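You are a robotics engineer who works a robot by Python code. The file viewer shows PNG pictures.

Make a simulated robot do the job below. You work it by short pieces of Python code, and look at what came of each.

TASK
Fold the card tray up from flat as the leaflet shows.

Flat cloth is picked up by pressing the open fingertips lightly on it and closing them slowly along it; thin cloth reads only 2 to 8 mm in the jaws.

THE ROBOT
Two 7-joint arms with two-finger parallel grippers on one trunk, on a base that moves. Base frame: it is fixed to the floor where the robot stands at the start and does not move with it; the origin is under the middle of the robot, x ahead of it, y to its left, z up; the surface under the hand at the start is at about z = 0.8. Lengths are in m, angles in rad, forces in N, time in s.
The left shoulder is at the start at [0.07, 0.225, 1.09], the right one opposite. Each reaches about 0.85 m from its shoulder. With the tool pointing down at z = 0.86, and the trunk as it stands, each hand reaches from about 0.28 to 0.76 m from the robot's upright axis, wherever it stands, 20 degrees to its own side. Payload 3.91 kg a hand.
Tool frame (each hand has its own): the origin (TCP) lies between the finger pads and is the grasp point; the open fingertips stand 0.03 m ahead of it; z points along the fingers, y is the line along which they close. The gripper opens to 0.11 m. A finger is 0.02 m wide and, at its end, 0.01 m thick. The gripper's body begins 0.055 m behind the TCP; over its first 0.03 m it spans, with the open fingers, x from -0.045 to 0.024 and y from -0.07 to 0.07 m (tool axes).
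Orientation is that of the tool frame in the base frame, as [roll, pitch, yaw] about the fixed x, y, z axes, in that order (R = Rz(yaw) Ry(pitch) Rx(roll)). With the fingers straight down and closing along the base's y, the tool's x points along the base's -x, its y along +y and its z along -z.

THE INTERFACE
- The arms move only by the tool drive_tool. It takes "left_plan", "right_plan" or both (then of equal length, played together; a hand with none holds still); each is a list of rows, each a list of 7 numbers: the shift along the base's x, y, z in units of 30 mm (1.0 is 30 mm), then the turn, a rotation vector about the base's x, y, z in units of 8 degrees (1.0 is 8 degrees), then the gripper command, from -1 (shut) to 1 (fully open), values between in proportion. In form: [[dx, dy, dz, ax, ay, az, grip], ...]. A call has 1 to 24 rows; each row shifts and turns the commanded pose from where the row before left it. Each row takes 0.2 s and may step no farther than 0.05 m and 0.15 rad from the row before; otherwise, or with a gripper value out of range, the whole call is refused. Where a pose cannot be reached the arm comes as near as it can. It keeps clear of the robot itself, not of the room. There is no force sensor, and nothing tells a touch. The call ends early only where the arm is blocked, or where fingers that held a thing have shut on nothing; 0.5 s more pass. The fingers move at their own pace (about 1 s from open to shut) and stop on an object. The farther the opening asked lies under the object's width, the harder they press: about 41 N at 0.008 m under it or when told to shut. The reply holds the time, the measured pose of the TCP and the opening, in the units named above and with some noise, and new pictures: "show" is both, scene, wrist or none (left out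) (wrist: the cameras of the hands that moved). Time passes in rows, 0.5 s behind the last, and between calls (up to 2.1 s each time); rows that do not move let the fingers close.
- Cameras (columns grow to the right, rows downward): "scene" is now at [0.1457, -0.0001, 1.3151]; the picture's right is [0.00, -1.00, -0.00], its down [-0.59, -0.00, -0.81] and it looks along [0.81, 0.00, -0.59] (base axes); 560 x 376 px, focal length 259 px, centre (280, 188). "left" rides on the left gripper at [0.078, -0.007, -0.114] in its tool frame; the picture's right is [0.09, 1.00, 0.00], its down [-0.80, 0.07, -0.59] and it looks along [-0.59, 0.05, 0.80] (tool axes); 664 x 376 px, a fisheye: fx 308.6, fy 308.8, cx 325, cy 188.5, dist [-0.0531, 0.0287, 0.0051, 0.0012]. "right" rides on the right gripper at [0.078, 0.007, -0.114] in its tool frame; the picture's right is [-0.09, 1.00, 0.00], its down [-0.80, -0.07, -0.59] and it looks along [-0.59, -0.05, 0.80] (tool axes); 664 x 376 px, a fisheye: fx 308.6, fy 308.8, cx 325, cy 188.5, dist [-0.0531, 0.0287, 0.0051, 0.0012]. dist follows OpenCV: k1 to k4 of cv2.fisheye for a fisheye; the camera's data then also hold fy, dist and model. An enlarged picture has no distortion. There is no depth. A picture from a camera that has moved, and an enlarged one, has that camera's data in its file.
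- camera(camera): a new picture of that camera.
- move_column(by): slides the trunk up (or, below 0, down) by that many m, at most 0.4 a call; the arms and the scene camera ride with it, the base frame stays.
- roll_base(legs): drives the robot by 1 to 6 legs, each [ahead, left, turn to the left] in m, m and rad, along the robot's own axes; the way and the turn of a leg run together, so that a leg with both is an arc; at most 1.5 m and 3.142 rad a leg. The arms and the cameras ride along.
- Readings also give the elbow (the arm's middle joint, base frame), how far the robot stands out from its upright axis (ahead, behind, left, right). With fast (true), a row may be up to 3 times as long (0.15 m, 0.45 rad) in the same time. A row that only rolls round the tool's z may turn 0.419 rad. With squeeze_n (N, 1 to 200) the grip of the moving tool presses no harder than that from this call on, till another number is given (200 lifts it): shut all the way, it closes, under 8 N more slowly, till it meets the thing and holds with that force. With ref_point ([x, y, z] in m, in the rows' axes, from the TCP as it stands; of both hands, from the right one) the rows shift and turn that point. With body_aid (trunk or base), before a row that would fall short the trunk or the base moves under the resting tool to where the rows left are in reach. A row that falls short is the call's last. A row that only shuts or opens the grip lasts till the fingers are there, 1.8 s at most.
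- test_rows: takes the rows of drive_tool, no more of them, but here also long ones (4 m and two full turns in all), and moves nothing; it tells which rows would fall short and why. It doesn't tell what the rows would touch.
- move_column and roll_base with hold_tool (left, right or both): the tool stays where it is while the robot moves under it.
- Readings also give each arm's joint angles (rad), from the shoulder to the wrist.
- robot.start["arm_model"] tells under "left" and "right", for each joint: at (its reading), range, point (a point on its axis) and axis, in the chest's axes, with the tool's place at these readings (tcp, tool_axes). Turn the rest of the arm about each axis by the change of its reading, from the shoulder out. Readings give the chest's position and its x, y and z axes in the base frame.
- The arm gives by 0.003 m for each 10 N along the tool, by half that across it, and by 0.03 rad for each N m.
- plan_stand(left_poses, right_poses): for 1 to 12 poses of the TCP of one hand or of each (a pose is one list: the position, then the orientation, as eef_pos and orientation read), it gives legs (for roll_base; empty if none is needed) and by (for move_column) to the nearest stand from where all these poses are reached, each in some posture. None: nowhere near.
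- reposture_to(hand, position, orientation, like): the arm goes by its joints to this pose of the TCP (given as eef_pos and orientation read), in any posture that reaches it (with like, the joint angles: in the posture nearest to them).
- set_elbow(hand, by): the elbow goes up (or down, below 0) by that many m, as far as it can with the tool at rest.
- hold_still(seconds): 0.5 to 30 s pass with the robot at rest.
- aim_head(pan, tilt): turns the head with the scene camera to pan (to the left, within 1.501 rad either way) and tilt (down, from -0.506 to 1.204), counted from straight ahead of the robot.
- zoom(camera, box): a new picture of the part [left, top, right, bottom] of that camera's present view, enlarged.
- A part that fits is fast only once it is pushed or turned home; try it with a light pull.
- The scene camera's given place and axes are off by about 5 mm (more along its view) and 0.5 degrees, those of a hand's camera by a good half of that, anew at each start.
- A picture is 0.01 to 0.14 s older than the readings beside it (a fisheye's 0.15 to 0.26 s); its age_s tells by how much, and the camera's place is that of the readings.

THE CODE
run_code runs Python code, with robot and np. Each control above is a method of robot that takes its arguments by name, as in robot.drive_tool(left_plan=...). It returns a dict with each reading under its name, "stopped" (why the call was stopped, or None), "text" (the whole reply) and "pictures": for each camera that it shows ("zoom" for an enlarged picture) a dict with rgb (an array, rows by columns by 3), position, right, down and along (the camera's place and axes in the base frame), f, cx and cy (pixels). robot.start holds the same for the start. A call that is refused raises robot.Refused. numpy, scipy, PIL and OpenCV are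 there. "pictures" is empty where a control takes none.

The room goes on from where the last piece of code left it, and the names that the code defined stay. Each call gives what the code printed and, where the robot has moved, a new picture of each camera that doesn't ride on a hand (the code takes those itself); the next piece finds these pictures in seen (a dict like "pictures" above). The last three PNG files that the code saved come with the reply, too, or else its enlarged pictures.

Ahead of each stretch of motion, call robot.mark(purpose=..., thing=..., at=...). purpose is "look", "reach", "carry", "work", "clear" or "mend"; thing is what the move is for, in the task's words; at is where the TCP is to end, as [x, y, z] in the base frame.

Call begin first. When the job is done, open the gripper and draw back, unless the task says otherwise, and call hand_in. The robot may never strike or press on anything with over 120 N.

Request:
begin()

```text
The code runs in /workdir/runs/start0.
time_s: 0.0
left_eef_pos: [0.4856, 0.1607, 1.0646]
left_orientation: [-3.142, -0.002, -3.141]
left_grip_width: 0.1097
left_joint angles: [2.529, 0.431, -2.182, 1.6, -1.463, 0.833, 2.513]
left_elbow: [0.2388, 0.3384, 1.3145]
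right_eef_pos: [0.4718, -0.1979, 1.0421]
right_orientation: [3.141, -0.003, -3.141]
right_grip_width: 0.1101
right_joint angles: [2.532, 0.572, -2.194, 1.723, -1.463, 0.752, 2.506]
right_elbow: [0.2269, -0.3723, 1.2984]
trunk travel left (down, up): [-0.585, 0.355]
robot x, y, heading: [-0.0027, 0.0026, -0.005]
stands out: [0.538, 0.265, 0.414, 0.453]
chest position: [0.0036, 0.0007, 1.0899]
chest axes: [[1.0, 0.0, -0.004], [0.0, 1.0, 0.0002], [0.004, -0.0002, 1.0]]
head pan, tilt: [0.002, 0.627]
at 0 s; pictures: scene
```

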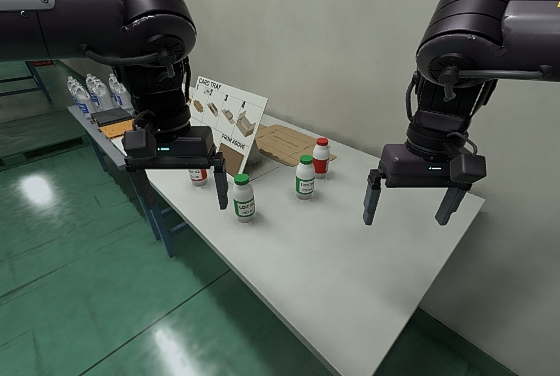

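```python
print(robot.start.keys())
print(robot.start['arm_model'])
from PIL import Image
def save(p,name):
    Image.fromarray(p['rgb']).save(name)
r=robot.zoom(camera='scene',box=[170,60,350,190])
p=r['pictures']['zoom']; print({k:v for k,v in p.items() if k!='rgb'},p['rgb'].shape)
save(p,'a.png')
r=robot.camera(camera='left'); save(r['pictures']['left'],'b.png')
print({k:v for k,v in r['pictures']['left'].items() if k!='rgb'})
r=robot.camera(camera='right'); save(r['pictures']['right'],'c.png')
```

```text
dict_keys(['stopped', 'text', 'time_s', 'left_eef_pos', 'left_orientation', 'left_grip_width', 'left_joint angles', 'left_elbow', 'right_eef_pos', 'right_orientation', 'right_grip_width', 'right_joint angles', 'right_elbow', 'trunk travel left (down, up)', 'robot x, y, heading', 'stands out', 'chest position', 'chest axes', 'head pan, tilt', 'pictures', 'arm_model'])
{'left': {'at': [2.52846, 0.43127, -2.18131, 1.60029, -1.46189, 0.83287, 2.51258], 'range': [[-1.15192, 2.96706], [-0.40143, 2.56563], [-2.56563, 2.56563], [0.03491, 2.51327], [-1.46608, 1.46608], [-2.00713, 2.00713], [-3.00197, 3.00197]], 'point': [[0.0656, 0.1552, 0.0004], [0.0656, 0.2252, 0.0004], [0.1124, 0.2629, 0.0675], [0.2349, 0.3358, 0.223], [0.4311, 0.1282, 0.2182], [0.4763, 0.1608, 0.168], [0.4766, 0.1608, 0.113]], 'axis': [[0.0, -1.0, 0.0002], [-0.8202, 0.0001, 0.5721], [-0.5197, -0.4182, -0.745], [0.5349, 0.5207, -0.6654], [-0.5392, -0.396, -0.7433], [-0.5885, 0.8085, -0.0038], [-0.0064, 0.0001, 1.0]], 'slides': [False, False, False, False, False, False, False], 'tcp': [0.4775, 0.1608, -0.022], 'tool_axes': [[-1.0, -0.0003, -0.0064], [-0.0003, 1.0, -0.0001], [0.0064, -0.0001, -1.0]]}, 'right': {'at': [2.5323, 0.57317, -2.19458, 1.72247, -1.46224, 0.75241, 2.50664], 'range': [[-1.15192, 2.96706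], [-0.40143, 2.56563], [-2.56563, 2.56563], [0.03491, 2.51327], [-1.46608, 1.46608], [-2.00713, 2.00713], [-3.00197, 3.00197]], 'point': [[0.0656, -0.1548, 0.0005], [0.0656, -0.2248, 0.0005], [0.1087, -0.2735, 0.0627], [0.2237, -0.3737, 0.2084], [0.4206, -0.1669, 0.2007], [0.4622, -0.1974, 0.1462], [0.4626, -0.1974, 0.0912]], 'axis': [[0.0, -1.0, 0.0002], [0.8223, -0.0001, -0.569], [0.4781, -0.5421, 0.6911], [-0.4872, 0.491, 0.7222], [0.5831, -0.4328, 0.6876], [0.5935, 0.8048, 0.0032], [0.0065, -0.0008, -1.0]], 'slides': [False, False, False, False, False, False, False], 'tcp': [0.4635, -0.1975, -0.0438], 'tool_axes': [[-1.0, 0.0004, -0.0065], [0.0004, 1.0, -0.0008], [0.0065, -0.0008, -1.0]]}}
{'position': array([ 1.4570e-01, -1.0000e-04,  1.3151e+00]), 'right': array([ 1.8e-03, -1.0e+00, -2.0e-04]), 'down': array([-0.5894, -0.0009, -0.8078]), 'along': array([ 0.8078,  0.0016, -0.5894]), 'f': 750.2, 'cx': 337.8, 'cy': 370.2, 'age_s': 0.017} (376, 560, 3)
{'position': array([0.4079, 0.1534, 1.1776]), 'right': array([-8.800e-02,  9.961e-01,  1.000e-04]), 'down': array([0.8016, 0.0708, 0.5936]), 'along': array([ 0.5914,  0.0523, -0.8047]), 'f': 308.6, 'cx': 325.0, 'cy': 188.5, 'fy': 308.8, 'dist': array([-0.0531,  0.0287,  0.0051,  0.0012]), 'model': 'fisheye', 'age_s': 0.228}
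at 0 s; pictures: a.png, b.png, c.png
```

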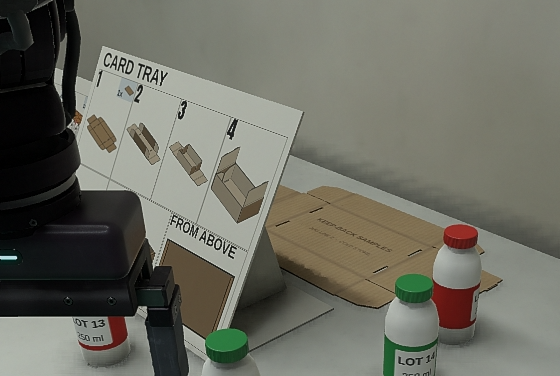

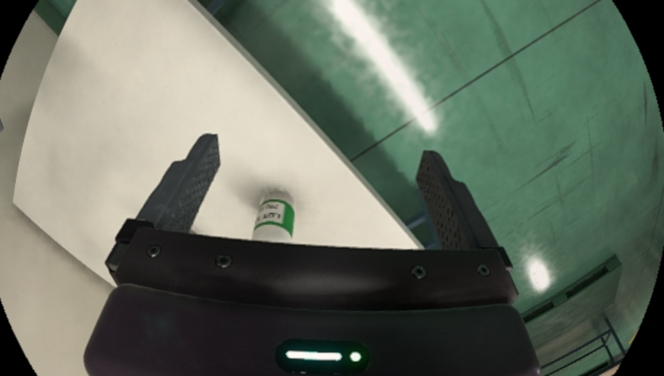

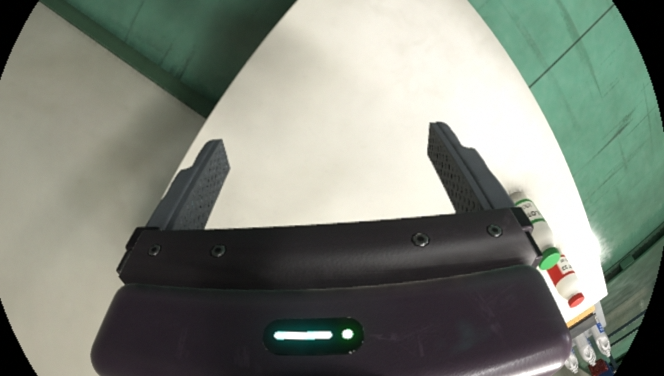

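```python
r=robot.zoom(camera='scene',box=[185,70,275,135])
p=r['pictures']['zoom']; save(p,'a.png')
r=robot.zoom(camera='scene',box=[245,110,345,177])
p=r['pictures']['zoom']; save(p,'b.png')
r=robot.camera(camera='scene'); p0=r['pictures']['scene']
Image.fromarray(p0['rgb']).resize((1120,752),Image.LANCZOS).save('c.png')
def ray(p,u,v):
    if p.get('model')=='fisheye':
        import cv2
        K=np.array([[p['f'],0,p['cx']],[0,p['fy'],p['cy']],[0,0,1.]])
        q=cv2.fisheye.undistortPoints(np.array([[[u,v]]],float),K,np.array(p['dist'],float).reshape(4,1))[0,0]
        x,y=q
    else:
        x=(u-p['cx'])/p['f']; y=(v-p['cy'])/p['f']
    d=np.array(p['along'])+x*np.array(p['right'])+y*np.array(p['down'])
    return np.array(p['position']),d/np.linalg.norm(d)
def onz(p,u,v,z):
    o,d=ray(p,u,v); return o+d*(z-o[2])/d[2]
for n,(u,v) in dict(corner_far_right=(485,199),near1=(375,376),near2=(348,376),e=(160,190),far=(381,158),card=(290,145),b1=(245,220),b2=(305,197),b3=(320,176),b4=(199,184)).items():
    print(n,onz(p0,u,v,0.8).round(3))
```

```text
corner_far_right [ 0.793 -0.651  0.8  ]
near1 [ 0.313 -0.16   0.8  ]
near2 [ 0.313 -0.115  0.8  ]
e [0.84  0.401 0.8  ]
far [ 1.056 -0.403  0.8  ]
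card [ 1.17  -0.042  0.8  ]
b1 [0.695 0.102 0.8  ]
b2 [ 0.803 -0.079  0.8  ]
b3 [ 0.925 -0.142  0.8  ]
b4 [0.875 0.28  0.8  ]
at 0 s; pictures: a.png, b.png, c.png
```

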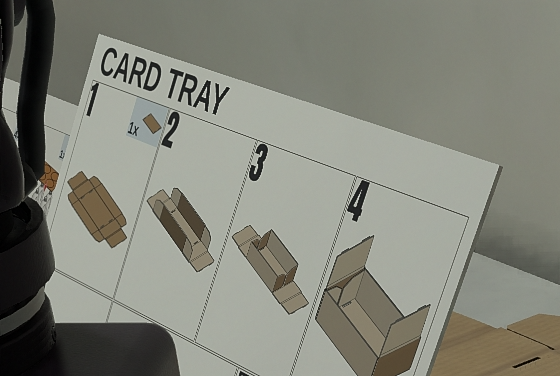

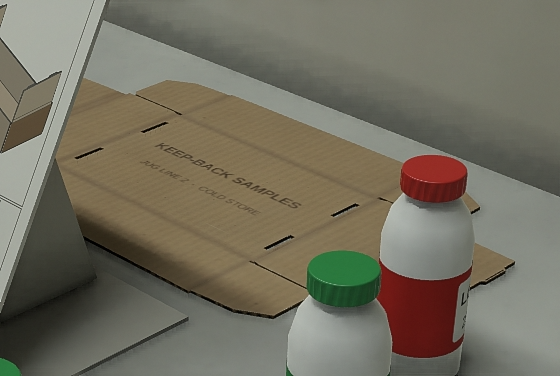

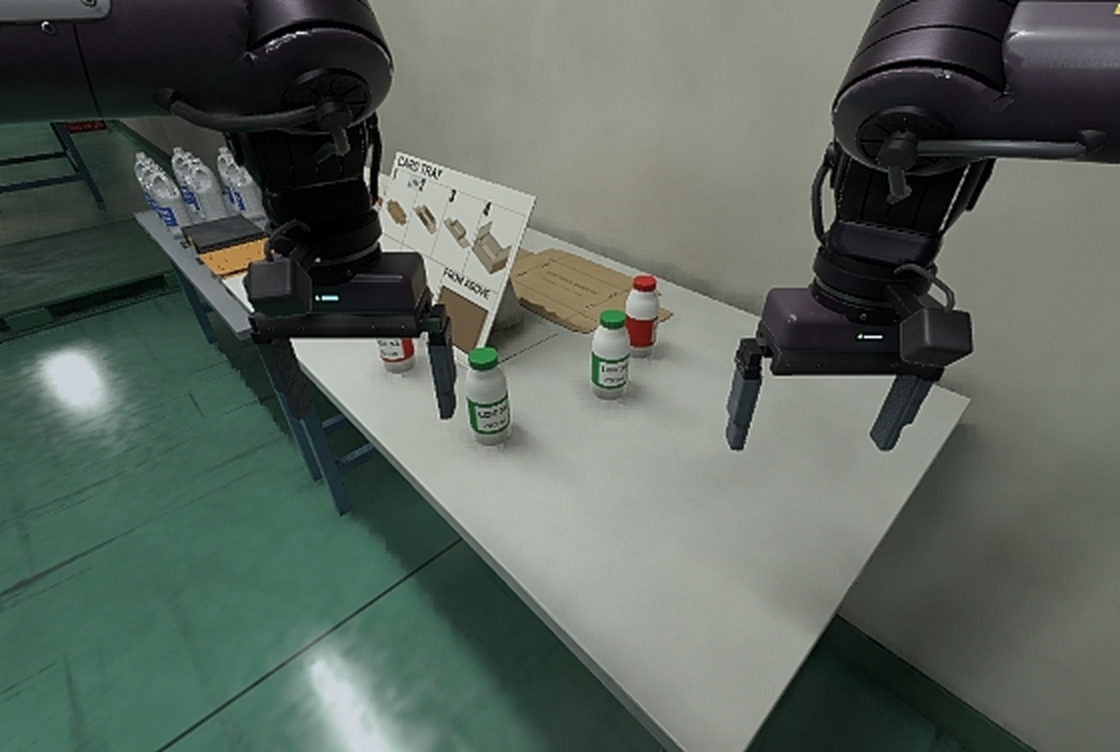

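```python
r=robot.zoom(camera='scene',box=[40,50,220,171])
p=r['pictures']['zoom']; save(p,'a.png')
r=robot.zoom(camera='scene',box=[200,120,290,180])
p=r['pictures']['zoom']; save(p,'b.png')
r=robot.zoom(camera='scene',box=[100,140,300,274])
p=r['pictures']['zoom']; save(p,'c.png')
```

```text
at 0 s; pictures: a.png, b.png, c.png
```

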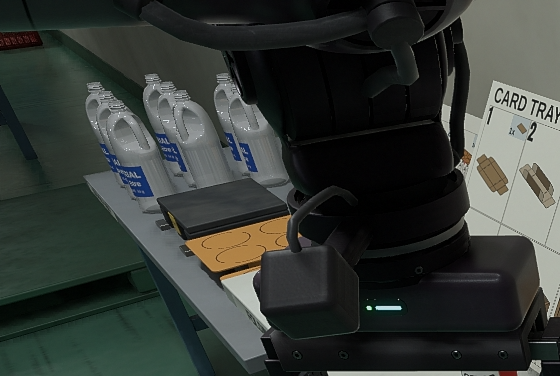

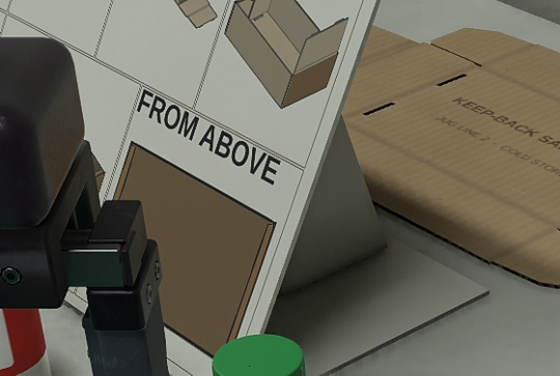

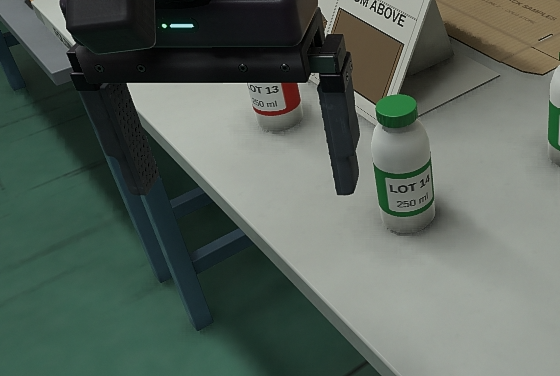

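```python
import cv2
def proj(p,P):
    P=np.atleast_2d(np.array(P,float))-np.array(p['position'])
    x=P@np.array(p['right']); y=P@np.array(p['down']); z=P@np.array(p['along'])
    if p.get('model')=='fisheye':
        r=np.hypot(x,y); th=np.arctan2(r,z); k=p['dist']
        td=th*(1+k[0]*th**2+k[1]*th**4+k[2]*th**6+k[3]*th**8)
        s=td/np.maximum(r,1e-9)
        return np.stack([p['cx']+p['f']*x*s,p['cy']+p['fy']*y*s],1)
    z=np.where(z>1e-3,z,np.nan)
    return np.stack([p['cx']+p['f']*x/z,p['cy']+p['f']*y/z],1)
def rect(ps,O,ex,ey,xr,yr,z,res):
    # picture: right=ex, up=ey
    xs=np.arange(xr[0],xr[1],res); ys=np.arange(yr[1],yr[0],-res)
    X,Y=np.meshgrid(xs,ys)
    P=np.array([O[0],O[1],z])+X.reshape(-1,1)*np.array([ex[0],ex[1],0])+Y.reshape(-1,1)*np.array([ey[0],ey[1],0])
    out=np.zeros(X.shape+(3,),np.uint8)
    for p in ps:
        uv=np.nan_to_num(proj(p,P),nan=-10).reshape(X.shape+(2,)).astype(np.float32)
        h,w=p['rgb'].shape[:2]
        m=(uv[...,0]>=1)&(uv[...,0]<w-1)&(uv[...,1]>=1)&(uv[...,1]<h-1)
        im=cv2.remap(p['rgb'],uv[...,0]-0.5,uv[...,1]-0.5,cv2.INTER_CUBIC)
        out[m]=im[m]
    return out
def grid(im,xr,yr,res,step):
    im=im.copy()
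    for x in np.arange(np.ceil(xr[0]/step)*step,xr[1],step):
        u=int(round((x-xr[0])/res)); 
        ov=im.copy(); cv2.line(ov,(u,0),(u,im.shape[0]),(0,0,255),1); im=cv2.addWeighted(ov,0.3,im,0.7,0)
        cv2.putText(im,'%.2f'%x,(u+2,12),0,0.4,(255,255,0),1)
    for y in np.arange(np.ceil(yr[0]/step)*step,yr[1],step):
        v=int(round((yr[1]-y)/res)); 
        ov=im.copy(); cv2.line(ov,(0,v),(im.shape[1],v),(0,0,255),1); im=cv2.addWeighted(ov,0.3,im,0.7,0)
        cv2.putText(im,'%.2f'%y,(2,v-2),0,0.4,(255,255,0),1)
    return im
ps=[p0]
for box in ([100,90,280,211],[240,100,400,207],[245,110,345,177]):
    ps.append(robot.zoom(camera='scene',box=box)['pictures']['zoom'])
a=np.radians(44.4); es=np.array([np.cos(a),np.sin(a)]); en=np.array([np.sin(a),-np.cos(a)])
O=np.array([0.29,-0.14])
xr=(-1.4,0.1); yr=(-0.1,0.85)
im=rect(ps,O,-es,en,xr,yr,0.8,0.00125)
Image.fromarray(grid(im,xr,yr,0.00125,0.1)).save('a.png')
ps_start=ps
```

```text
at 0 s; pictures: a.png
```

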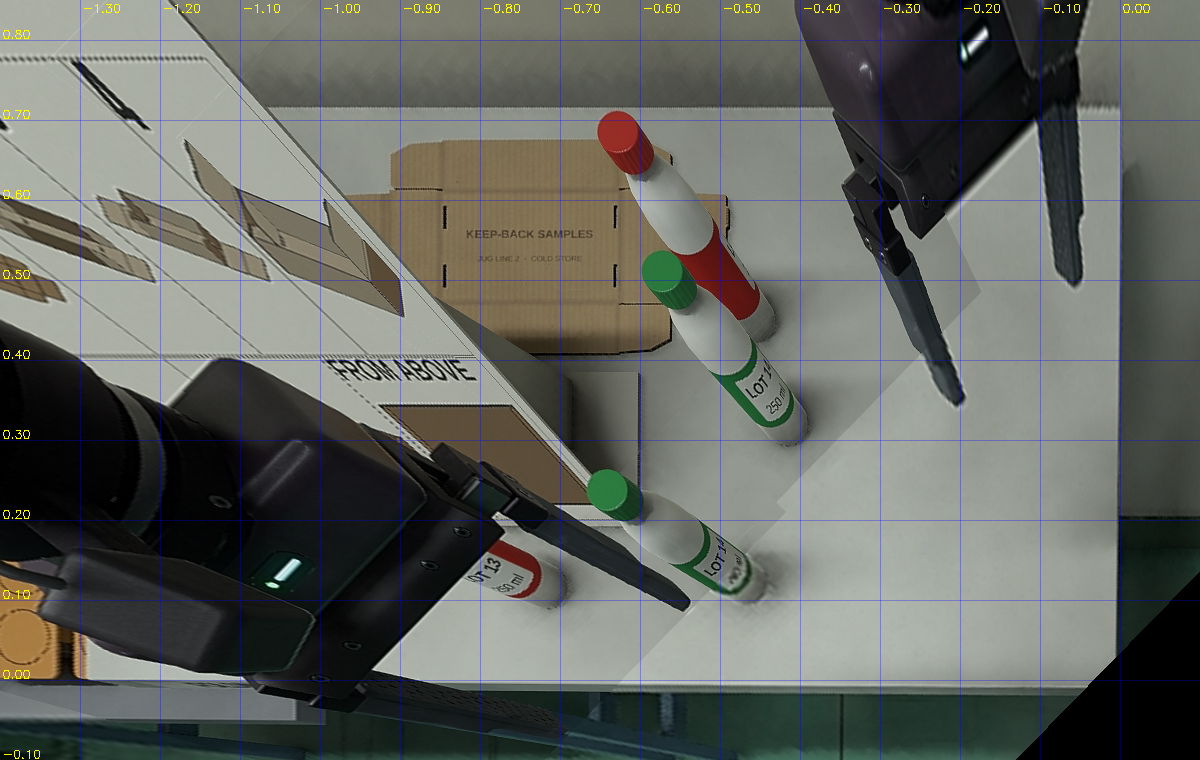

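```python
r=robot.zoom(camera='right',box=[490,190,664,376])
p=r['pictures']['zoom']; Image.fromarray(p['rgb'][::-1,::-1]).save('a.png')
r=robot.zoom(camera='left',box=[420,150,664,376])
p=r['pictures']['zoom']; Image.fromarray(p['rgb'][::-1,::-1]).save('b.png')
r=robot.zoom(camera='scene',box=[250,125,310,170])
p=r['pictures']['zoom']; save(p,'c.png')
```

```text
at 0 s; pictures: a.png, b.png, c.png
```

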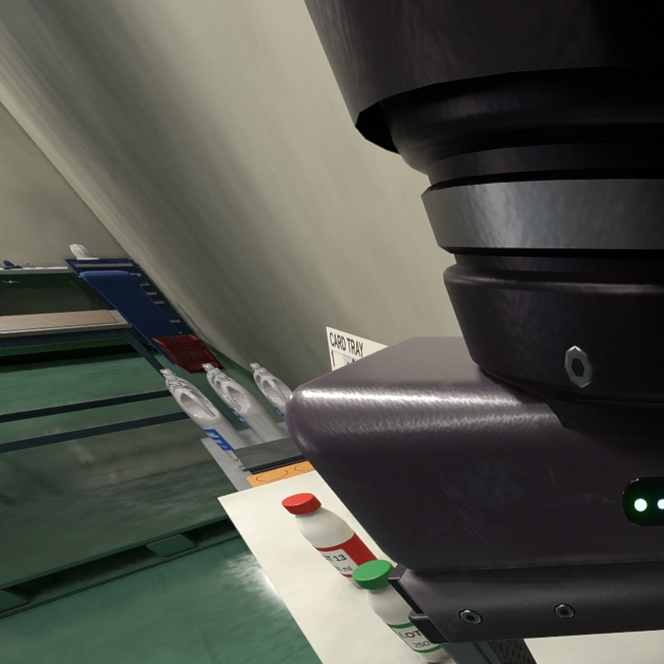

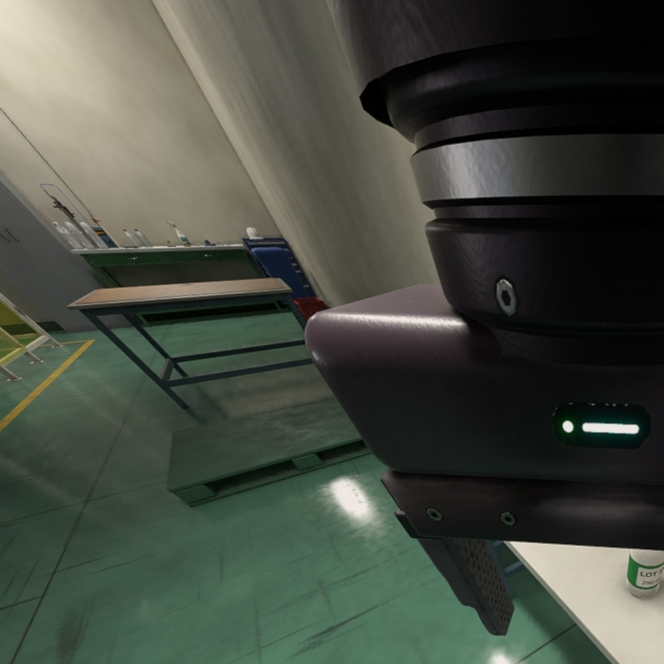

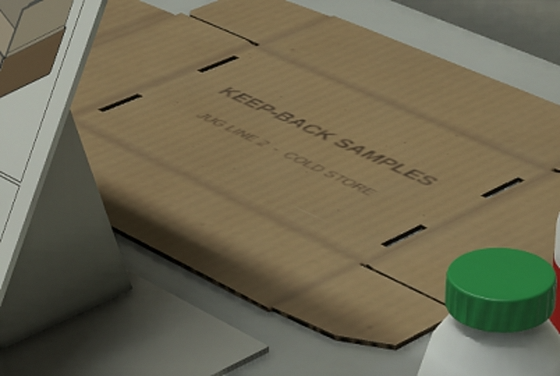

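```python
eu=-es; ev=en
def T2B(u,v,z): 
    q=O+u*eu+v*ev; return np.array([q[0],q[1],z])
def B2T(P):
    d=np.array(P)[:2]-O; return np.array([d@eu,d@ev,P[2] if len(P)>2 else 0])
def onplane(p,u,v,P0,n):
    o,d=ray(p,u,v); return o+d*((np.array(P0)-o)@n)/(d@n)
EU=np.array([*eu,0]); EV=np.array([*ev,0]); EZ=np.array([0,0,1.])
print('leaflet top right',B2T(onplane(p0,268,98,T2B(-0.602,0,0),EU)))
print('leaflet top left',B2T(onz(p0,198.5,76,1.04)))
print('bottle top',B2T(onplane(p0,322.5,141,T2B(-0.455,0,0),EU)))
print(B2T([0,0]))
def leg_to(cur,tgt):
    x,y,h=cur; X,Y,H=tgt; th=H-h
    d=np.array([[np.cos(h),np.sin(h)],[-np.sin(h),np.cos(h)]])@np.array([X-x,Y-y])
    if abs(th)<1e-4: return [d[0],d[1],th]
    M=np.array([[np.sin(th),-(1-np.cos(th))],[1-np.cos(th),np.sin(th)]])/th
    al=np.linalg.solve(M,d); return [float(al[0]),float(al[1]),float(th)]
HT=np.arctan2(ev[1],ev[0])
tg=T2B(-0.72,-0.45,0)
L=leg_to(robot.start['robot x, y, heading'],[tg[0],tg[1],HT]); print(L)
for f in np.linspace(0.01,1,8):
    th=L[2]*f; M=np.array([[np.sin(th),-(1-np.cos(th))],[1-np.cos(th),np.sin(th)]])/th
    print(B2T(M@np.array(L[:2])*f).round(3),th)
from scipy.spatial.transform import Rotation as Ro
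def rpy(R): return Ro.from_matrix(R).as_euler('xyz')
Rdown=np.stack([-EV,-EU,-EZ],1); print(np.linalg.det(Rdown))
for u,v in [(-0.74,0.54),(-0.55,0.54),(-0.74,0.44)]:
    try:
        r=robot.plan_stand(right_poses=[list(T2B(u,v,0.835))+list(rpy(Rdown))]); print(r['text'])
    except Exception as e: print(e)
```

```text
leaflet top right [-0.602       0.33962286  1.06711162]
leaflet top left [-1.11526199  0.39026145  1.04      ]
bottle top [-0.455       0.44299748  0.937677  ]
[ 0.10924421 -0.30292854  0.        ]
[0.19218054951385302, 0.8423439341755888, -0.7908701389094143]
[ 0.102 -0.308  0.   ] -0.007908701389094143
[-0.005 -0.367  0.   ] -0.11976033532056846
[-0.117 -0.414  0.   ] -0.23161196925204275
[-0.235 -0.448  0.   ] -0.34346360318351704
[-0.355 -0.469  0.   ] -0.4553152371149914
[-0.477 -0.477  0.   ] -0.5671668710464657
[-0.599 -0.47   0.   ] -0.6790185049779399
[-0.719 -0.45   0.   ] -0.7908701389094143
1.0
legs: [[0.675, 0.3, 0.0]]
by: 0.0
legs: [[0.525, 0.15, 0.0]]
by: 0.0
legs: [[0.525, 0.3, 0.0]]
by: 0.0
at 0 s; pictures: scene
```

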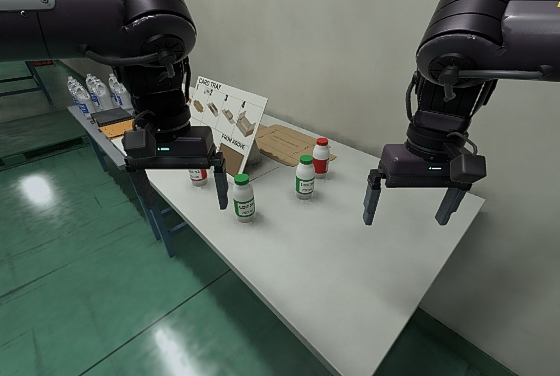

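```python
robot.mark(purpose='look',thing='the room at the table for the base',at=[0.4856,0.1607,1.0646])
r=robot.aim_head(pan=0.0,tilt=1.2)
print(r['text'])
p1=r['pictures']['scene']; print({k:v for k,v in p1.items() if k!='rgb'})
Image.fromarray(p1['rgb']).resize((1120,752),Image.LANCZOS).save('a.png')
```

```text
time_s: 1.4
left_eef_pos: [0.4859, 0.1605, 1.065]
left_orientation: [-3.142, -0.003, -3.141]
left_grip_width: 0.1097
left_joint angles: [2.529, 0.428, -2.182, 1.597, -1.464, 0.836, 2.51]
left_elbow: [0.238, 0.3343, 1.3104]
right_eef_pos: [0.4721, -0.1981, 1.0425]
right_orientation: [3.141, -0.003, -3.141]
right_grip_width: 0.1101
right_joint angles: [2.532, 0.572, -2.196, 1.719, -1.464, 0.754, 2.503]
right_elbow: [0.2269, -0.3723, 1.2984]
trunk travel left (down, up): [-0.585, 0.355]
robot x, y, heading: [-0.0027, 0.0026, -0.005]
stands out: [0.539, 0.265, 0.413, 0.453]
chest position: [0.0036, 0.0007, 1.0899]
chest axes: [[1.0, 0.0, -0.004], [0.0, 1.0, 0.0002], [0.004, -0.0002, 1.0]]
head pan, tilt: [-0.002, 1.201]
{'position': array([ 1.1230e-01, -4.0000e-04,  1.2717e+00]), 'right': array([-1.7e-03, -1.0e+00, -2.0e-04]), 'down': array([-0.9335,  0.0017, -0.3587]), 'along': array([ 3.587e-01, -4.000e-04, -9.335e-01]), 'f': 259.4, 'cx': 280.0, 'cy': 188.0, 'age_s': 0.027}
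at 1 s; pictures: scene, a.png
```

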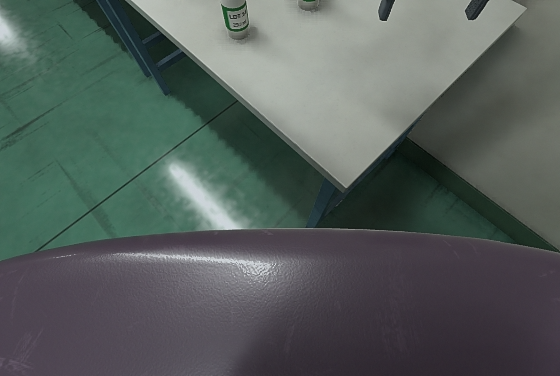

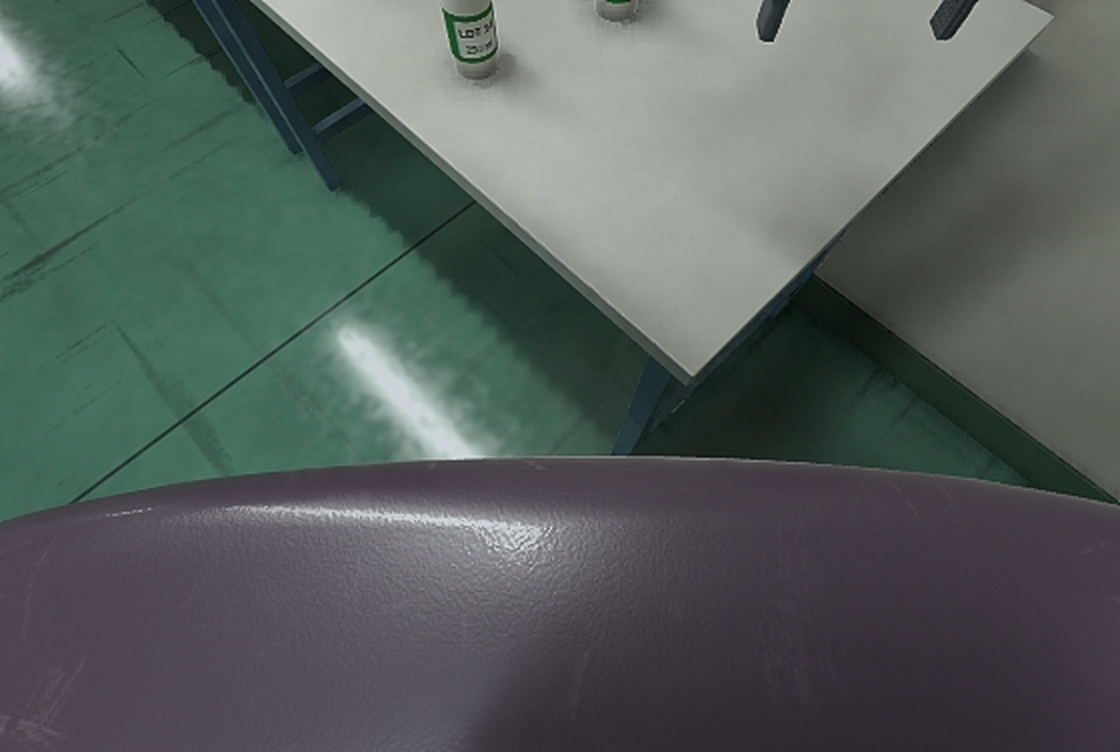

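```python
for n,(u,v,z) in dict(corner=(346,188.5,0.8),far=(526.5,8,0.8),edge=(131,0,0.8),bb1=(398,150,0),bb2=(511,241,0),leg=(168,95,0),b1=(238.5,33,0.8)).items():
    P=onz(p1,u,v,z); print(n,P.round(3),B2T(P).round(3))
r=robot.zoom(camera='scene',box=[280,120,440,228]); save(r['pictures']['zoom'],'a.png')
r=robot.zoom(camera='right',box=[140,120,260,240]); save(r['pictures']['zoom'],'b.png')
r=robot.zoom(camera='scene',box=[360,0,420,40]); save(r['pictures']['zoom'],'c.png')
```

```text
corner [ 0.292 -0.129  0.8  ] [-0.009 -0.006  0.8  ]
far [ 0.804 -0.656  0.8  ] [-0.007  0.729  0.8  ]
edge [0.838 0.401 0.8  ] [-0.77  -0.003  0.8  ]
bb1 [ 0.826 -0.658  0.   ] [-0.021  0.745  0.   ]
bb2 [ 0.323 -1.125  0.   ] [0.666 0.727 0.   ]
leg [1.209 0.68  0.   ] [-1.231  0.057  0.   ]
b1 [0.714 0.104 0.8  ] [-0.473  0.122  0.8  ]
at 1 s; pictures: a.png, b.png, c.png
```

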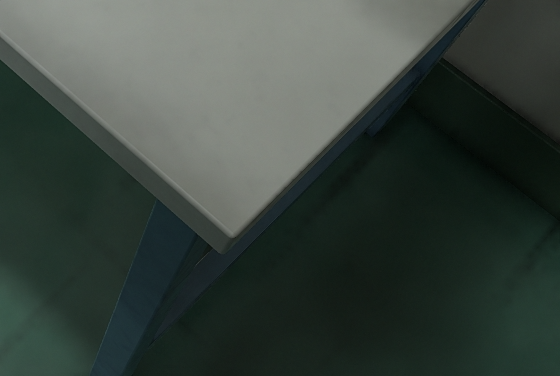

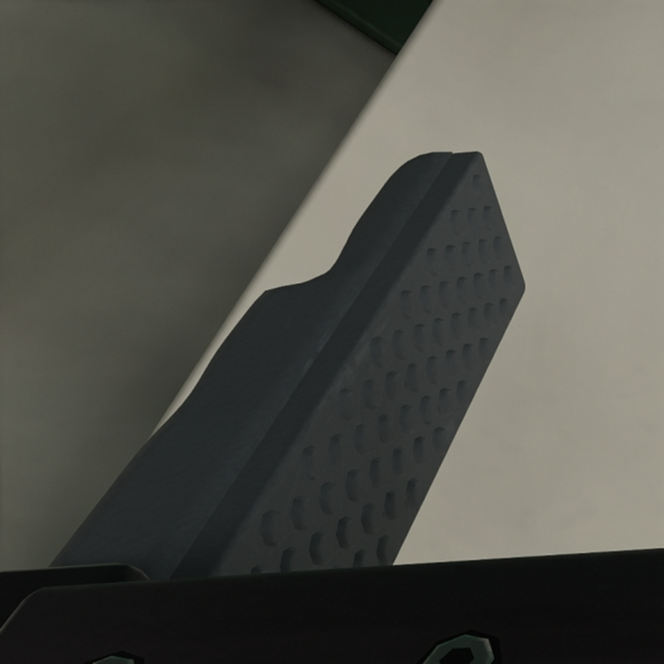

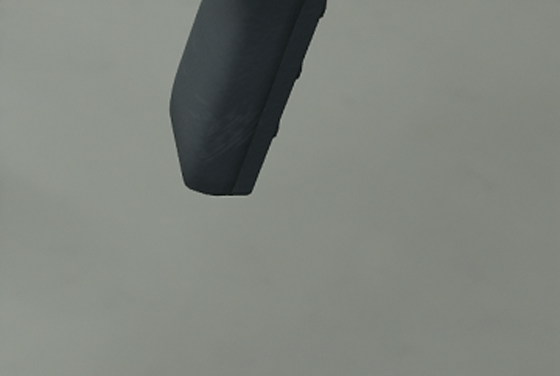

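```python
cur=r0=None
stand=T2B(-0.52,-0.21,0); mid=T2B(-0.42,-0.38,0)
cur=[-0.0027,0.0026,-0.005]
L1=leg_to(cur,[mid[0],mid[1],HT]); L2=leg_to([mid[0],mid[1],HT],[stand[0],stand[1],HT]); print(L1,L2)
robot.mark(purpose='reach',thing='the flat card tray',at=[float(x) for x in T2B(-0.32,0.26,1.14)])
r=robot.aim_head(pan=0.0,tilt=0.9)
r=robot.move_column(by=0.10)
r=robot.roll_base(legs=[L1,L2]); print(r['text']); st=r
p2=r['pictures']['scene']
Image.fromarray(p2['rgb']).resize((1120,752),Image.LANCZOS).save('a.png')
print(B2T(r['robot x, y, heading'][:2]),r['robot x, y, heading'][2]-HT)
```

```text
[0.13986281046807572, 0.5304658430681815, -0.7908701389094143] [np.float64(0.16999999999999996), np.float64(0.09999999999999999), np.float64(0.0)]
time_s: 9.6
left_eef_pos: [0.9681, 0.132, 1.1645]
left_orientation: [-3.141, -0.003, 2.338]
left_grip_width: 0.1097
left_joint angles: [2.529, 0.431, -2.18, 1.6, -1.464, 0.834, 2.512]
left_elbow: [0.9216, 0.4307, 1.4129]
right_eef_pos: [0.701, -0.1059, 1.1431]
right_orientation: [3.141, -0.002, 2.339]
right_grip_width: 0.1101
right_joint angles: [2.532, 0.574, -2.194, 1.723, -1.464, 0.754, 2.506]
right_elbow: [0.4041, -0.0506, 1.398]
trunk travel left (down, up): [-0.685, 0.255]
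robot x, y, heading: [0.5124, 0.3698, -0.806]
stands out: [0.538, 0.265, 0.414, 0.453]
chest position: [0.5183, 0.3659, 1.1896]
chest axes: [[0.6943, -0.7197, -0.0042], [0.7197, 0.6943, 0.0001], [0.0029, -0.0031, 1.0]]
head pan, tilt: [-0.002, 0.902]
[-0.51558709 -0.20863305  0.        ] -0.010129861090585779
at 10 s; pictures: scene, a.png
```

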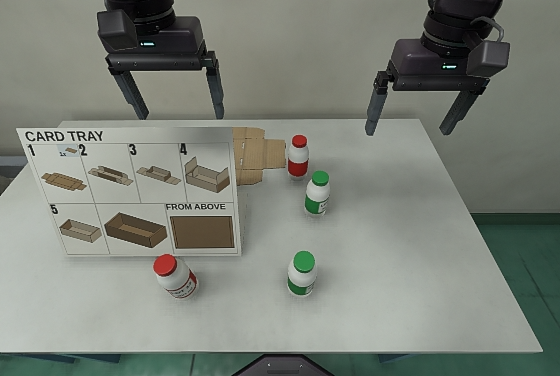

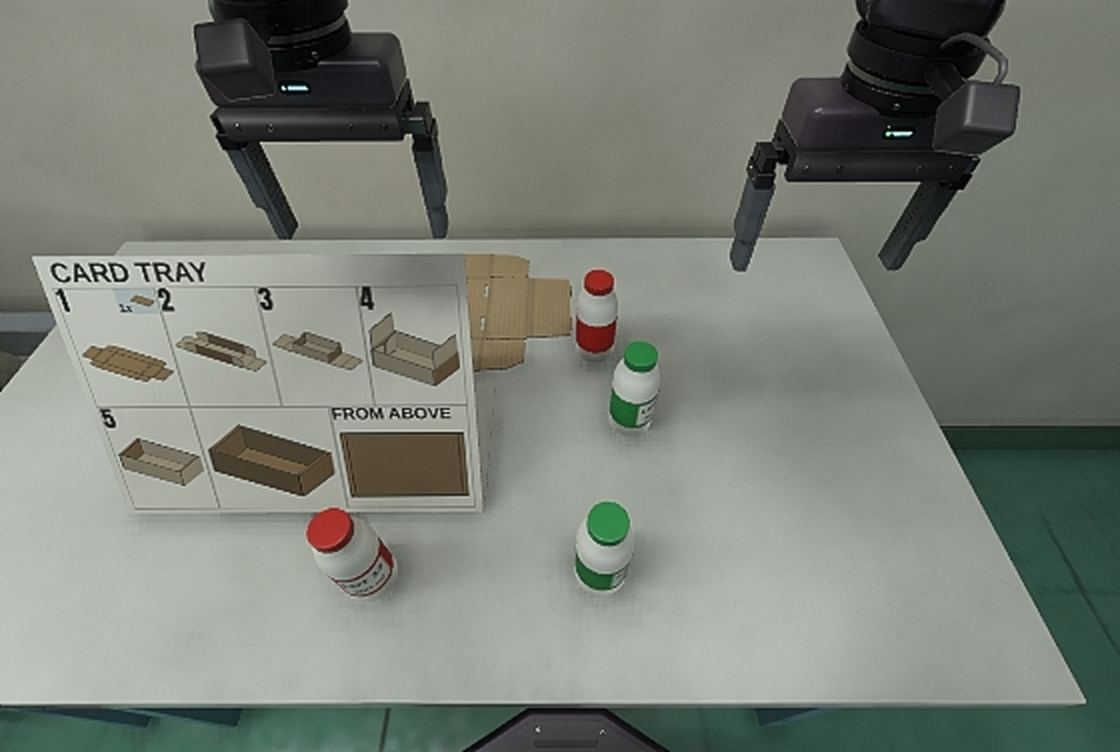

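```python
def Z(cam,box): return robot.zoom(camera=cam,box=[float(b) for b in box])['pictures']['zoom']
zs=[Z('scene',b) for b in ([25,135,135,209],[125,135,235,209],[45,190,165,270],[135,190,245,264])]
Image.fromarray(np.vstack([np.hstack([zs[0]['rgb'],zs[1]['rgb']]),np.hstack([zs[2]['rgb'],zs[3]['rgb']])])).save('a.png')
zc=Z('scene',[228,122,328,189]); Image.fromarray(zc['rgb']).resize((1120,752),Image.LANCZOS).save('b.png')
ps=[p2,Z('scene',[220,110,440,258]),Z('scene',[260,190,550,370]),zc]
xr=(-0.8,0.1); yr=(-0.1,0.8)
im=rect(ps,O,eu,ev,xr,yr,0.8,0.001)
Image.fromarray(grid(im,xr,yr,0.001,0.1)).save('c.png')
```

```text
at 10 s; pictures: a.png, b.png, c.png
```

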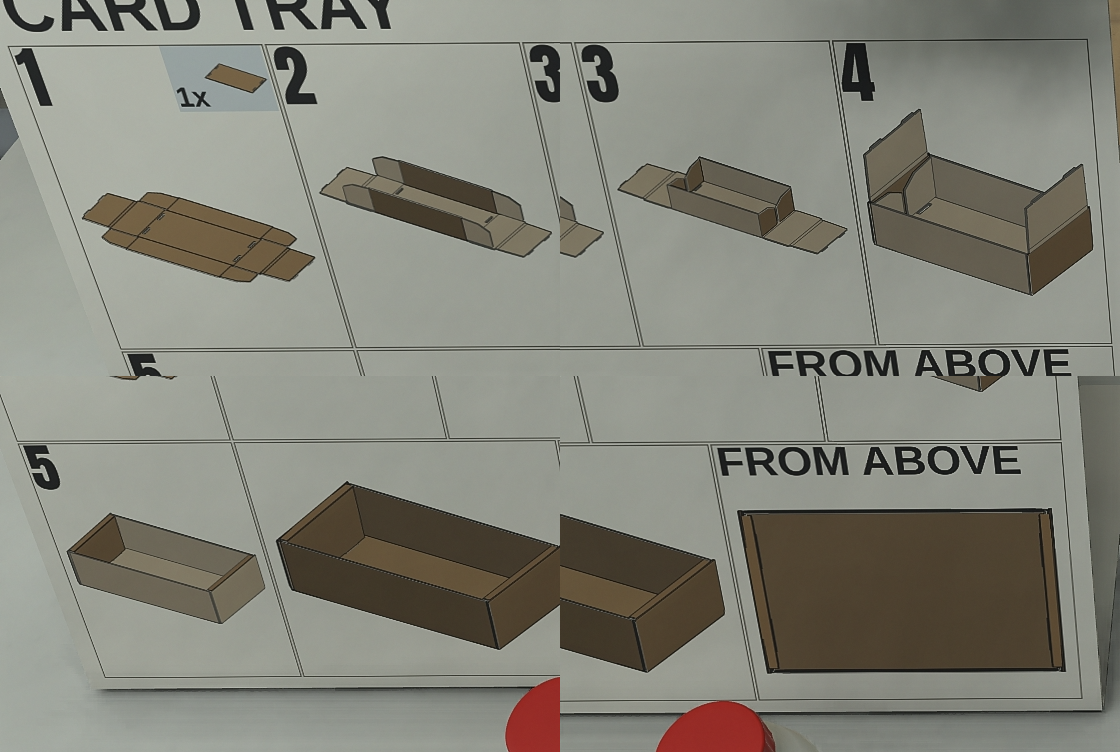

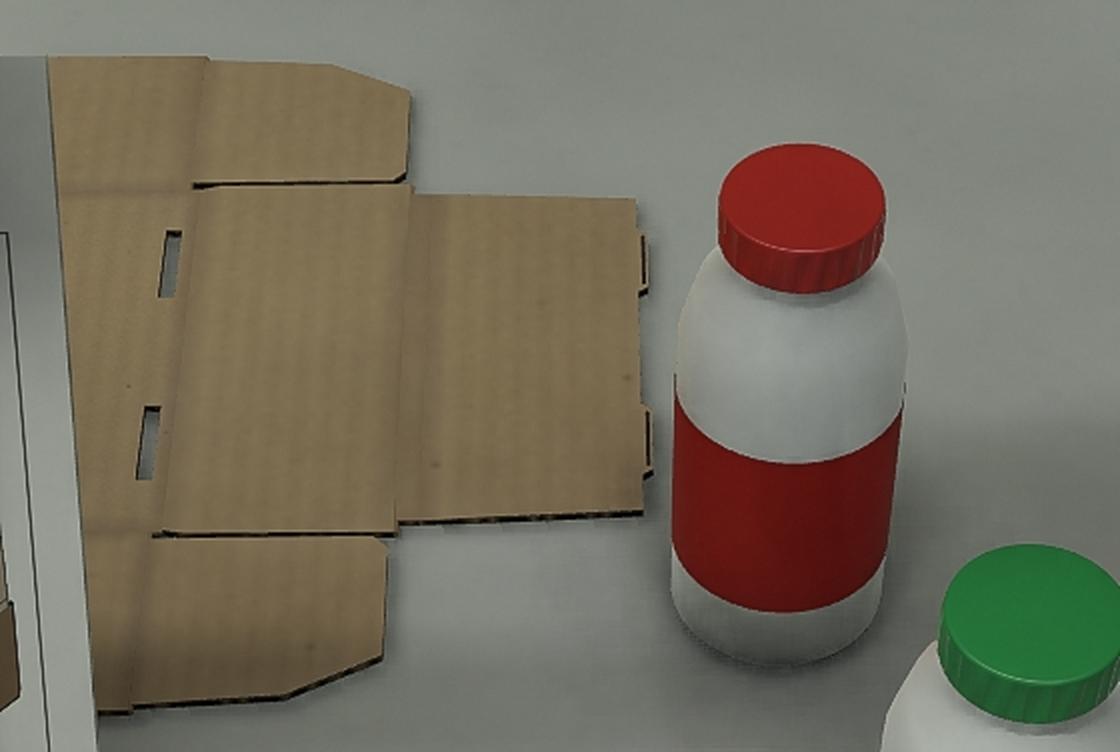

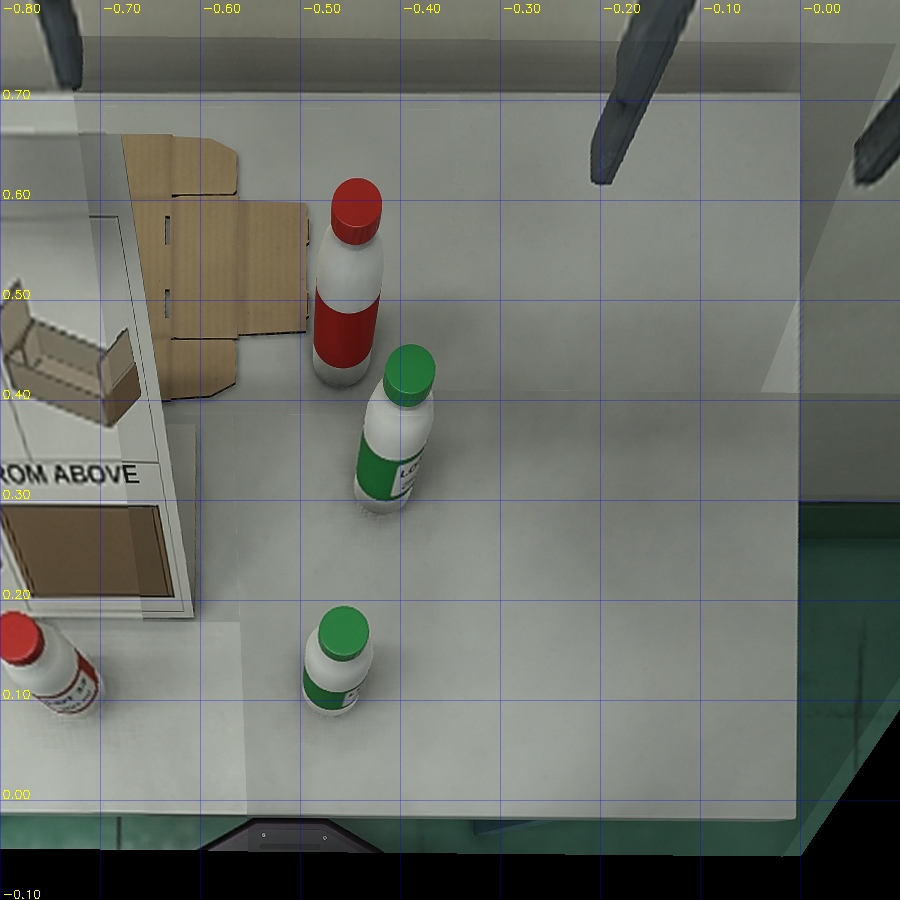

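```python
from scipy.optimize import least_squares
from scipy.spatial.transform import Slerp
def tri(obs):
    A=np.zeros((3,3)); b=np.zeros(3); L=[]
    for p,u,v in obs:
        o,d=ray(p,u,v); M=np.eye(3)-np.outer(d,d); A+=M; b+=M@o; L.append((o,M))
    X=np.linalg.solve(A,b); return X,[round(float(np.linalg.norm(M@(X-o))),4) for o,M in L]
X,e=tri([(zc,400.5,98.5),(ps_start[3],434,167)]); print('cap',B2T(X),e)
X,e=tri([(zc,74,221),(ps_start[3],279,242)]); print('slot',B2T(X),e)
X,e=tri([(p2,233,127.5),(p0,268,98)]); print('leaflet',B2T(X),e)
X,e=tri([(p2,542.5,351),(p1,346,188.5)]); print('corner',B2T(X),e)
AM=robot.start['arm_model']
def fk(h,q):
    m=AM[h]; R=np.eye(3); t=np.zeros(3); pts=[]
    for i in range(7):
        p=np.array(m['point'][i]); ax=np.array(m['axis'][i]); ax=ax/np.linalg.norm(ax)
        pts.append(R@p+t)
        Ri=Ro.from_rotvec(ax*(q[i]-m['at'][i])).as_matrix()
        t=R@(p-Ri@p)+t; R=R@Ri
    return R@np.array(m['tcp'])+t, R@np.array(m['tool_axes']).T, np.array(pts)
def chest(s): return np.array(s['chest position']),np.array(s['chest axes']).T
def fkb(h,q,ch):
    c,C=ch; p,R,pts=fk(h,q); return C@p+c,C@R,pts@C.T+c
def ik(h,P,R,q0,ch,w=0.002):
    rg=np.array(AM[h]['range']); q0=np.clip(q0,rg[:,0]+1e-3,rg[:,1]-1e-3)
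    def f(q):
        p,Rq,_=fkb(h,q,ch)
        return np.r_[p-P,0.2*Ro.from_matrix(Rq@R.T).as_rotvec(),w*(q-q0)]
    s=least_squares(f,q0,bounds=(rg[:,0],rg[:,1]),xtol=1e-5,ftol=1e-5)
    return s.x,np.linalg.norm(s.fun[:6])
def pose(h,s=None):
    s=s or st
    return np.array(s[h+'_eef_pos']),Ro.from_euler('xyz',s[h+'_orientation']).as_matrix()
def rot(ax,deg): return Ro.from_rotvec(np.array(ax,float)/np.linalg.norm(ax)*np.radians(deg)).as_matrix()
CMD={h:[*pose(h),0.11] for h in('left','right')}
def dense(h,wps,start=None):
    # polyline through waypoints (P,R,opening)
    W=[start or CMD[h]]+[list(w) for w in wps]
    return W
def effort(a,b,v,w):
    return max(np.linalg.norm(b[0]-a[0])/v,Ro.from_matrix(b[1]@a[1].T).magnitude()/w,abs(b[2]-a[2])/0.02,1e-3)
def sample(h,wps,v=0.035,w=0.12,n=None,start=None,smooth=1.5):
    W=dense(h,wps,start)
    t=np.r_[0,np.cumsum([effort(W[i],W[i+1],v,w) for i in range(len(W)-1)])]
    if n is None: n=int(np.ceil(t[-1]+smooth))
    t=t/t[-1]*max(n-smooth,0.5)
    P=np.array([x[0] for x in W]); G=np.array([x[2] for x in W]); sl=Slerp(t,Ro.from_matrix([x[1] for x in W]))
    out=[]
    for k in range(1,n+1):
        ts=np.clip(k-np.linspace(0,smooth,9),0,t[-1])
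        if k==n: ts=np.full(9,t[-1])
        p=np.array([np.interp(ts,t,P[:,j]).mean() for j in range(3)])
        out.append([p,sl(ts).mean().as_matrix(),float(np.interp(ts[0],t,G))])
    return out
def torows(h,S,start=None):
    prev=start or CMD[h]; rows=[]
    for s in S:
        rows.append([*((s[0]-prev[0])/0.03),*(Ro.from_matrix(s[1]@prev[1].T).as_rotvec()/np.radians(8)),float(np.clip(s[2]/0.055-1,-1,1))]); prev=s
    return [[float(x) for x in r] for r in rows]
def report():
    for h in('left','right'):
        P,R=pose(h)
        print(h,'pos',P.round(4),'err mm',((P-CMD[h][0])*1000).round(1),'rot err deg',np.degrees(Ro.from_matrix(R@CMD[h][1].T).as_rotvec()).round(2),'grip',st[h+'_grip_width'],'q',st[h+'_joint angles'])
def play(left=None,right=None,quiet=False,**kw):
    global st
    S={h:list(x) for h,x in(('left',left),('right',right)) if x}
    n=max(len(x) for x in S.values())
    for h in S: S[h]+= [S[h][-1]]*(n-len(S[h]))
    nc=int(np.ceil(n/24)); cuts=np.linspace(0,n,nc+1).round().astype(int)
    for i,j in zip(cuts[:-1],cuts[1:]):
        r=robot.drive_tool(**{h+'_plan':torows(h,S[h][i:j]) for h in S},**kw); st=r
        for h in S: CMD[h]=list(S[h][j-1])
        if r['stopped']:
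            print('STOPPED',r['stopped']); print(r['text']); report(); raise RuntimeError('stopped')
    if not quiet: report()
    return r
def test(left=None,right=None):
    S={h:list(x) for h,x in(('left',left),('right',right)) if x}
    n=max(len(x) for x in S.values())
    for h in S:
        S[h]+= [S[h][-1]]*(n-len(S[h]))
        if n>24: S[h]=[S[h][i] for i in np.linspace(0,n-1,25)[1:].round().astype(int)]
    r=robot.test_rows(**{h+'_plan':torows(h,S[h]) for h in S}); print(r['text']); return r
def mark(p,thing,at): robot.mark(purpose=p,thing=thing,at=[round(float(x),3) for x in at])
for h in('left','right'): print(fkb(h,st[h+'_joint angles'],chest(st))[0]-pose(h)[0])
Rb=rot(EZ,-20)@rot(EU,14)@Rdown
print(Rb[:,2]@EU,Rb[:,2]@EV)
Pb=T2B(-0.458,0.442,0.893)
wl=[(T2B(-0.50,0.36,1.13),Rb,0.09),(Pb+[0,0,0.11],Rb,0.09),(Pb,Rb,0.09)]
r=test(left=wl); print(r.keys())
q=np.array(st['left_joint angles'])
for s in sample('left',wl)[::2]:
    q,e=ik('left',s[0],s[1],q,chest(st)); pts=fkb('left',q,chest(st))[2]
    print(q.round(2),round(e,4),[B2T(p).round(2) for p in pts[3:6]])
```

```text
cap [-0.45969803  0.44605502  0.93713961] [0.0028, 0.0028]
slot [-0.63329566  0.50395307  0.79765785] [0.0035, 0.0035]
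leaflet [-0.6046671   0.33911797  1.06402638] [0.0033, 0.0033]
corner [-0.00999958 -0.01436383  0.80769975] [0.0044, 0.0044]
[-0.00306451  0.00207188  0.0016508 ]
[-0.00363371  0.001603    0.00065767]
0.0827421614066158 0.22733222010154663
every row is in reach
dict_keys(['stopped', 'text', 'every row is in reach', 'pictures'])
[ 2.51  0.4  -2.17  1.57 -1.44  0.83  2.51] 0.0 [array([-0.84,  0.04,  1.41]), array([-0.63,  0.24,  1.4 ]), array([-0.66,  0.28,  1.35])]
[ 2.44  0.29 -2.12  1.51 -1.33  0.76  2.54] 0.0 [array([-0.81,  0.06,  1.41]), array([-0.59,  0.24,  1.39]), array([-0.61,  0.29,  1.34])]
[ 2.37  0.16 -2.09  1.4  -1.22  0.69  2.54] 0.0 [array([-0.77,  0.08,  1.4 ]), array([-0.54,  0.25,  1.38]), array([-0.55,  0.31,  1.33])]
[ 2.28  0.02 -2.11  1.26 -1.13  0.64  2.51] 0.0 [array([-0.73,  0.1 ,  1.38]), array([-0.5 ,  0.27,  1.35]), array([-0.51,  0.33,  1.3 ])]
[ 2.14 -0.09 -2.19  1.08 -1.05  0.62  2.49] 0.0 [array([-0.7 ,  0.12,  1.34]), array([-0.48,  0.31,  1.29]), array([-0.49,  0.36,  1.24])]
[ 1.98 -0.22 -2.3   0.84 -0.97  0.65  2.46] 0.0 [array([-0.66,  0.14,  1.29]), array([-0.47,  0.34,  1.24]), array([-0.48,  0.39,  1.19])]
[ 1.84 -0.25 -2.33  0.8  -0.9   0.57  2.48] 0.0 [array([-0.65,  0.15,  1.25]), array([-0.47,  0.35,  1.17]), array([-0.47,  0.4 ,  1.12])]
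[ 1.75 -0.26 -2.37  0.75 -0.85  0.53  2.48] 0.0 [array([-0.65,  0.15,  1.23]), array([-0.47,  0.35,  1.13]), array([-0.47,  0.4 ,  1.08])]
at 10 s; pictures: scene
```

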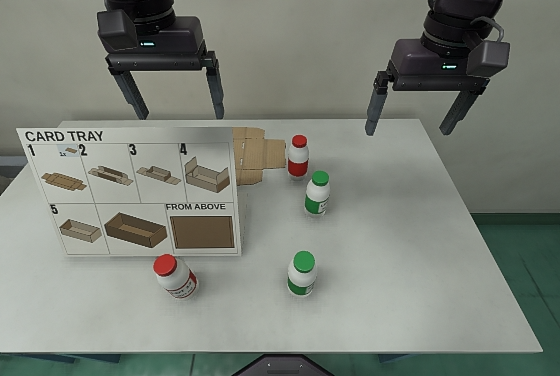

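```python
Pb=T2B(-0.4597,0.446,0.893)
mark('reach','the red bottle that blocks the card',Pb)
wl=[(T2B(-0.50,0.36,1.135),rot(EZ,-12)@rot(EU,8)@Rdown,0.11),(Pb+[0,0,0.10],Rb,0.11)]
r=play(left=sample('left',wl))
def cam(h): return robot.camera(camera=h)['pictures'][h]
pl=cam('left')
def overlay(p,pts,name=None,scale=2,lines=None):
    im=cv2.resize(p['rgb'],None,fx=scale,fy=scale,interpolation=cv2.INTER_CUBIC)
    if pts is not None and len(pts):
        for uv in proj(p,pts):
            if np.all(np.isfinite(uv)): cv2.circle(im,(int(uv[0]*scale),int(uv[1]*scale)),2,(0,255,255),-1)
    for Ln in (lines or []):
        Ln=np.array(Ln); D=np.vstack([np.linspace(Ln[i],Ln[i+1],8) for i in range(len(Ln)-1)])
        uv=proj(p,D)*scale
        if np.all(np.isfinite(uv)) and np.abs(uv).max()<1e5: cv2.polylines(im,[(uv*16).astype(np.int32)],False,(0,255,255),1,cv2.LINE_AA,4)
    if name: Image.fromarray(im).save(name)
    return im
ring=lambda c,r:[np.array(c)+r*np.array([np.cos(t),np.sin(t),0]) for t in np.linspace(0,2*np.pi,25)]
overlay(pl,[],'a.png',lines=[ring(T2B(-0.4597,0.446,0.937),0.0185),ring(T2B(-0.4597,0.446,0.82),0.028),ring(T2B(-0.4597,0.446,0.875),0.028)])
```

```text
left pos [ 0.9298 -0.1358  0.9944] err mm [-0.7  1.2  1.4] rot err deg [0.08 0.   0.2 ] grip 0.1097 q [1.925, -0.223, -2.232, 0.782, -1.042, 0.592, 2.382]
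right pos [ 0.6984 -0.1078  1.141 ] err mm [-2.6 -1.9 -2.1] rot err deg [-0.    0.   -0.17] grip 0.1101 q [2.534, 0.574, -2.192, 1.724, -1.464, 0.754, 2.508]
at 13 s; pictures: scene, a.png
```

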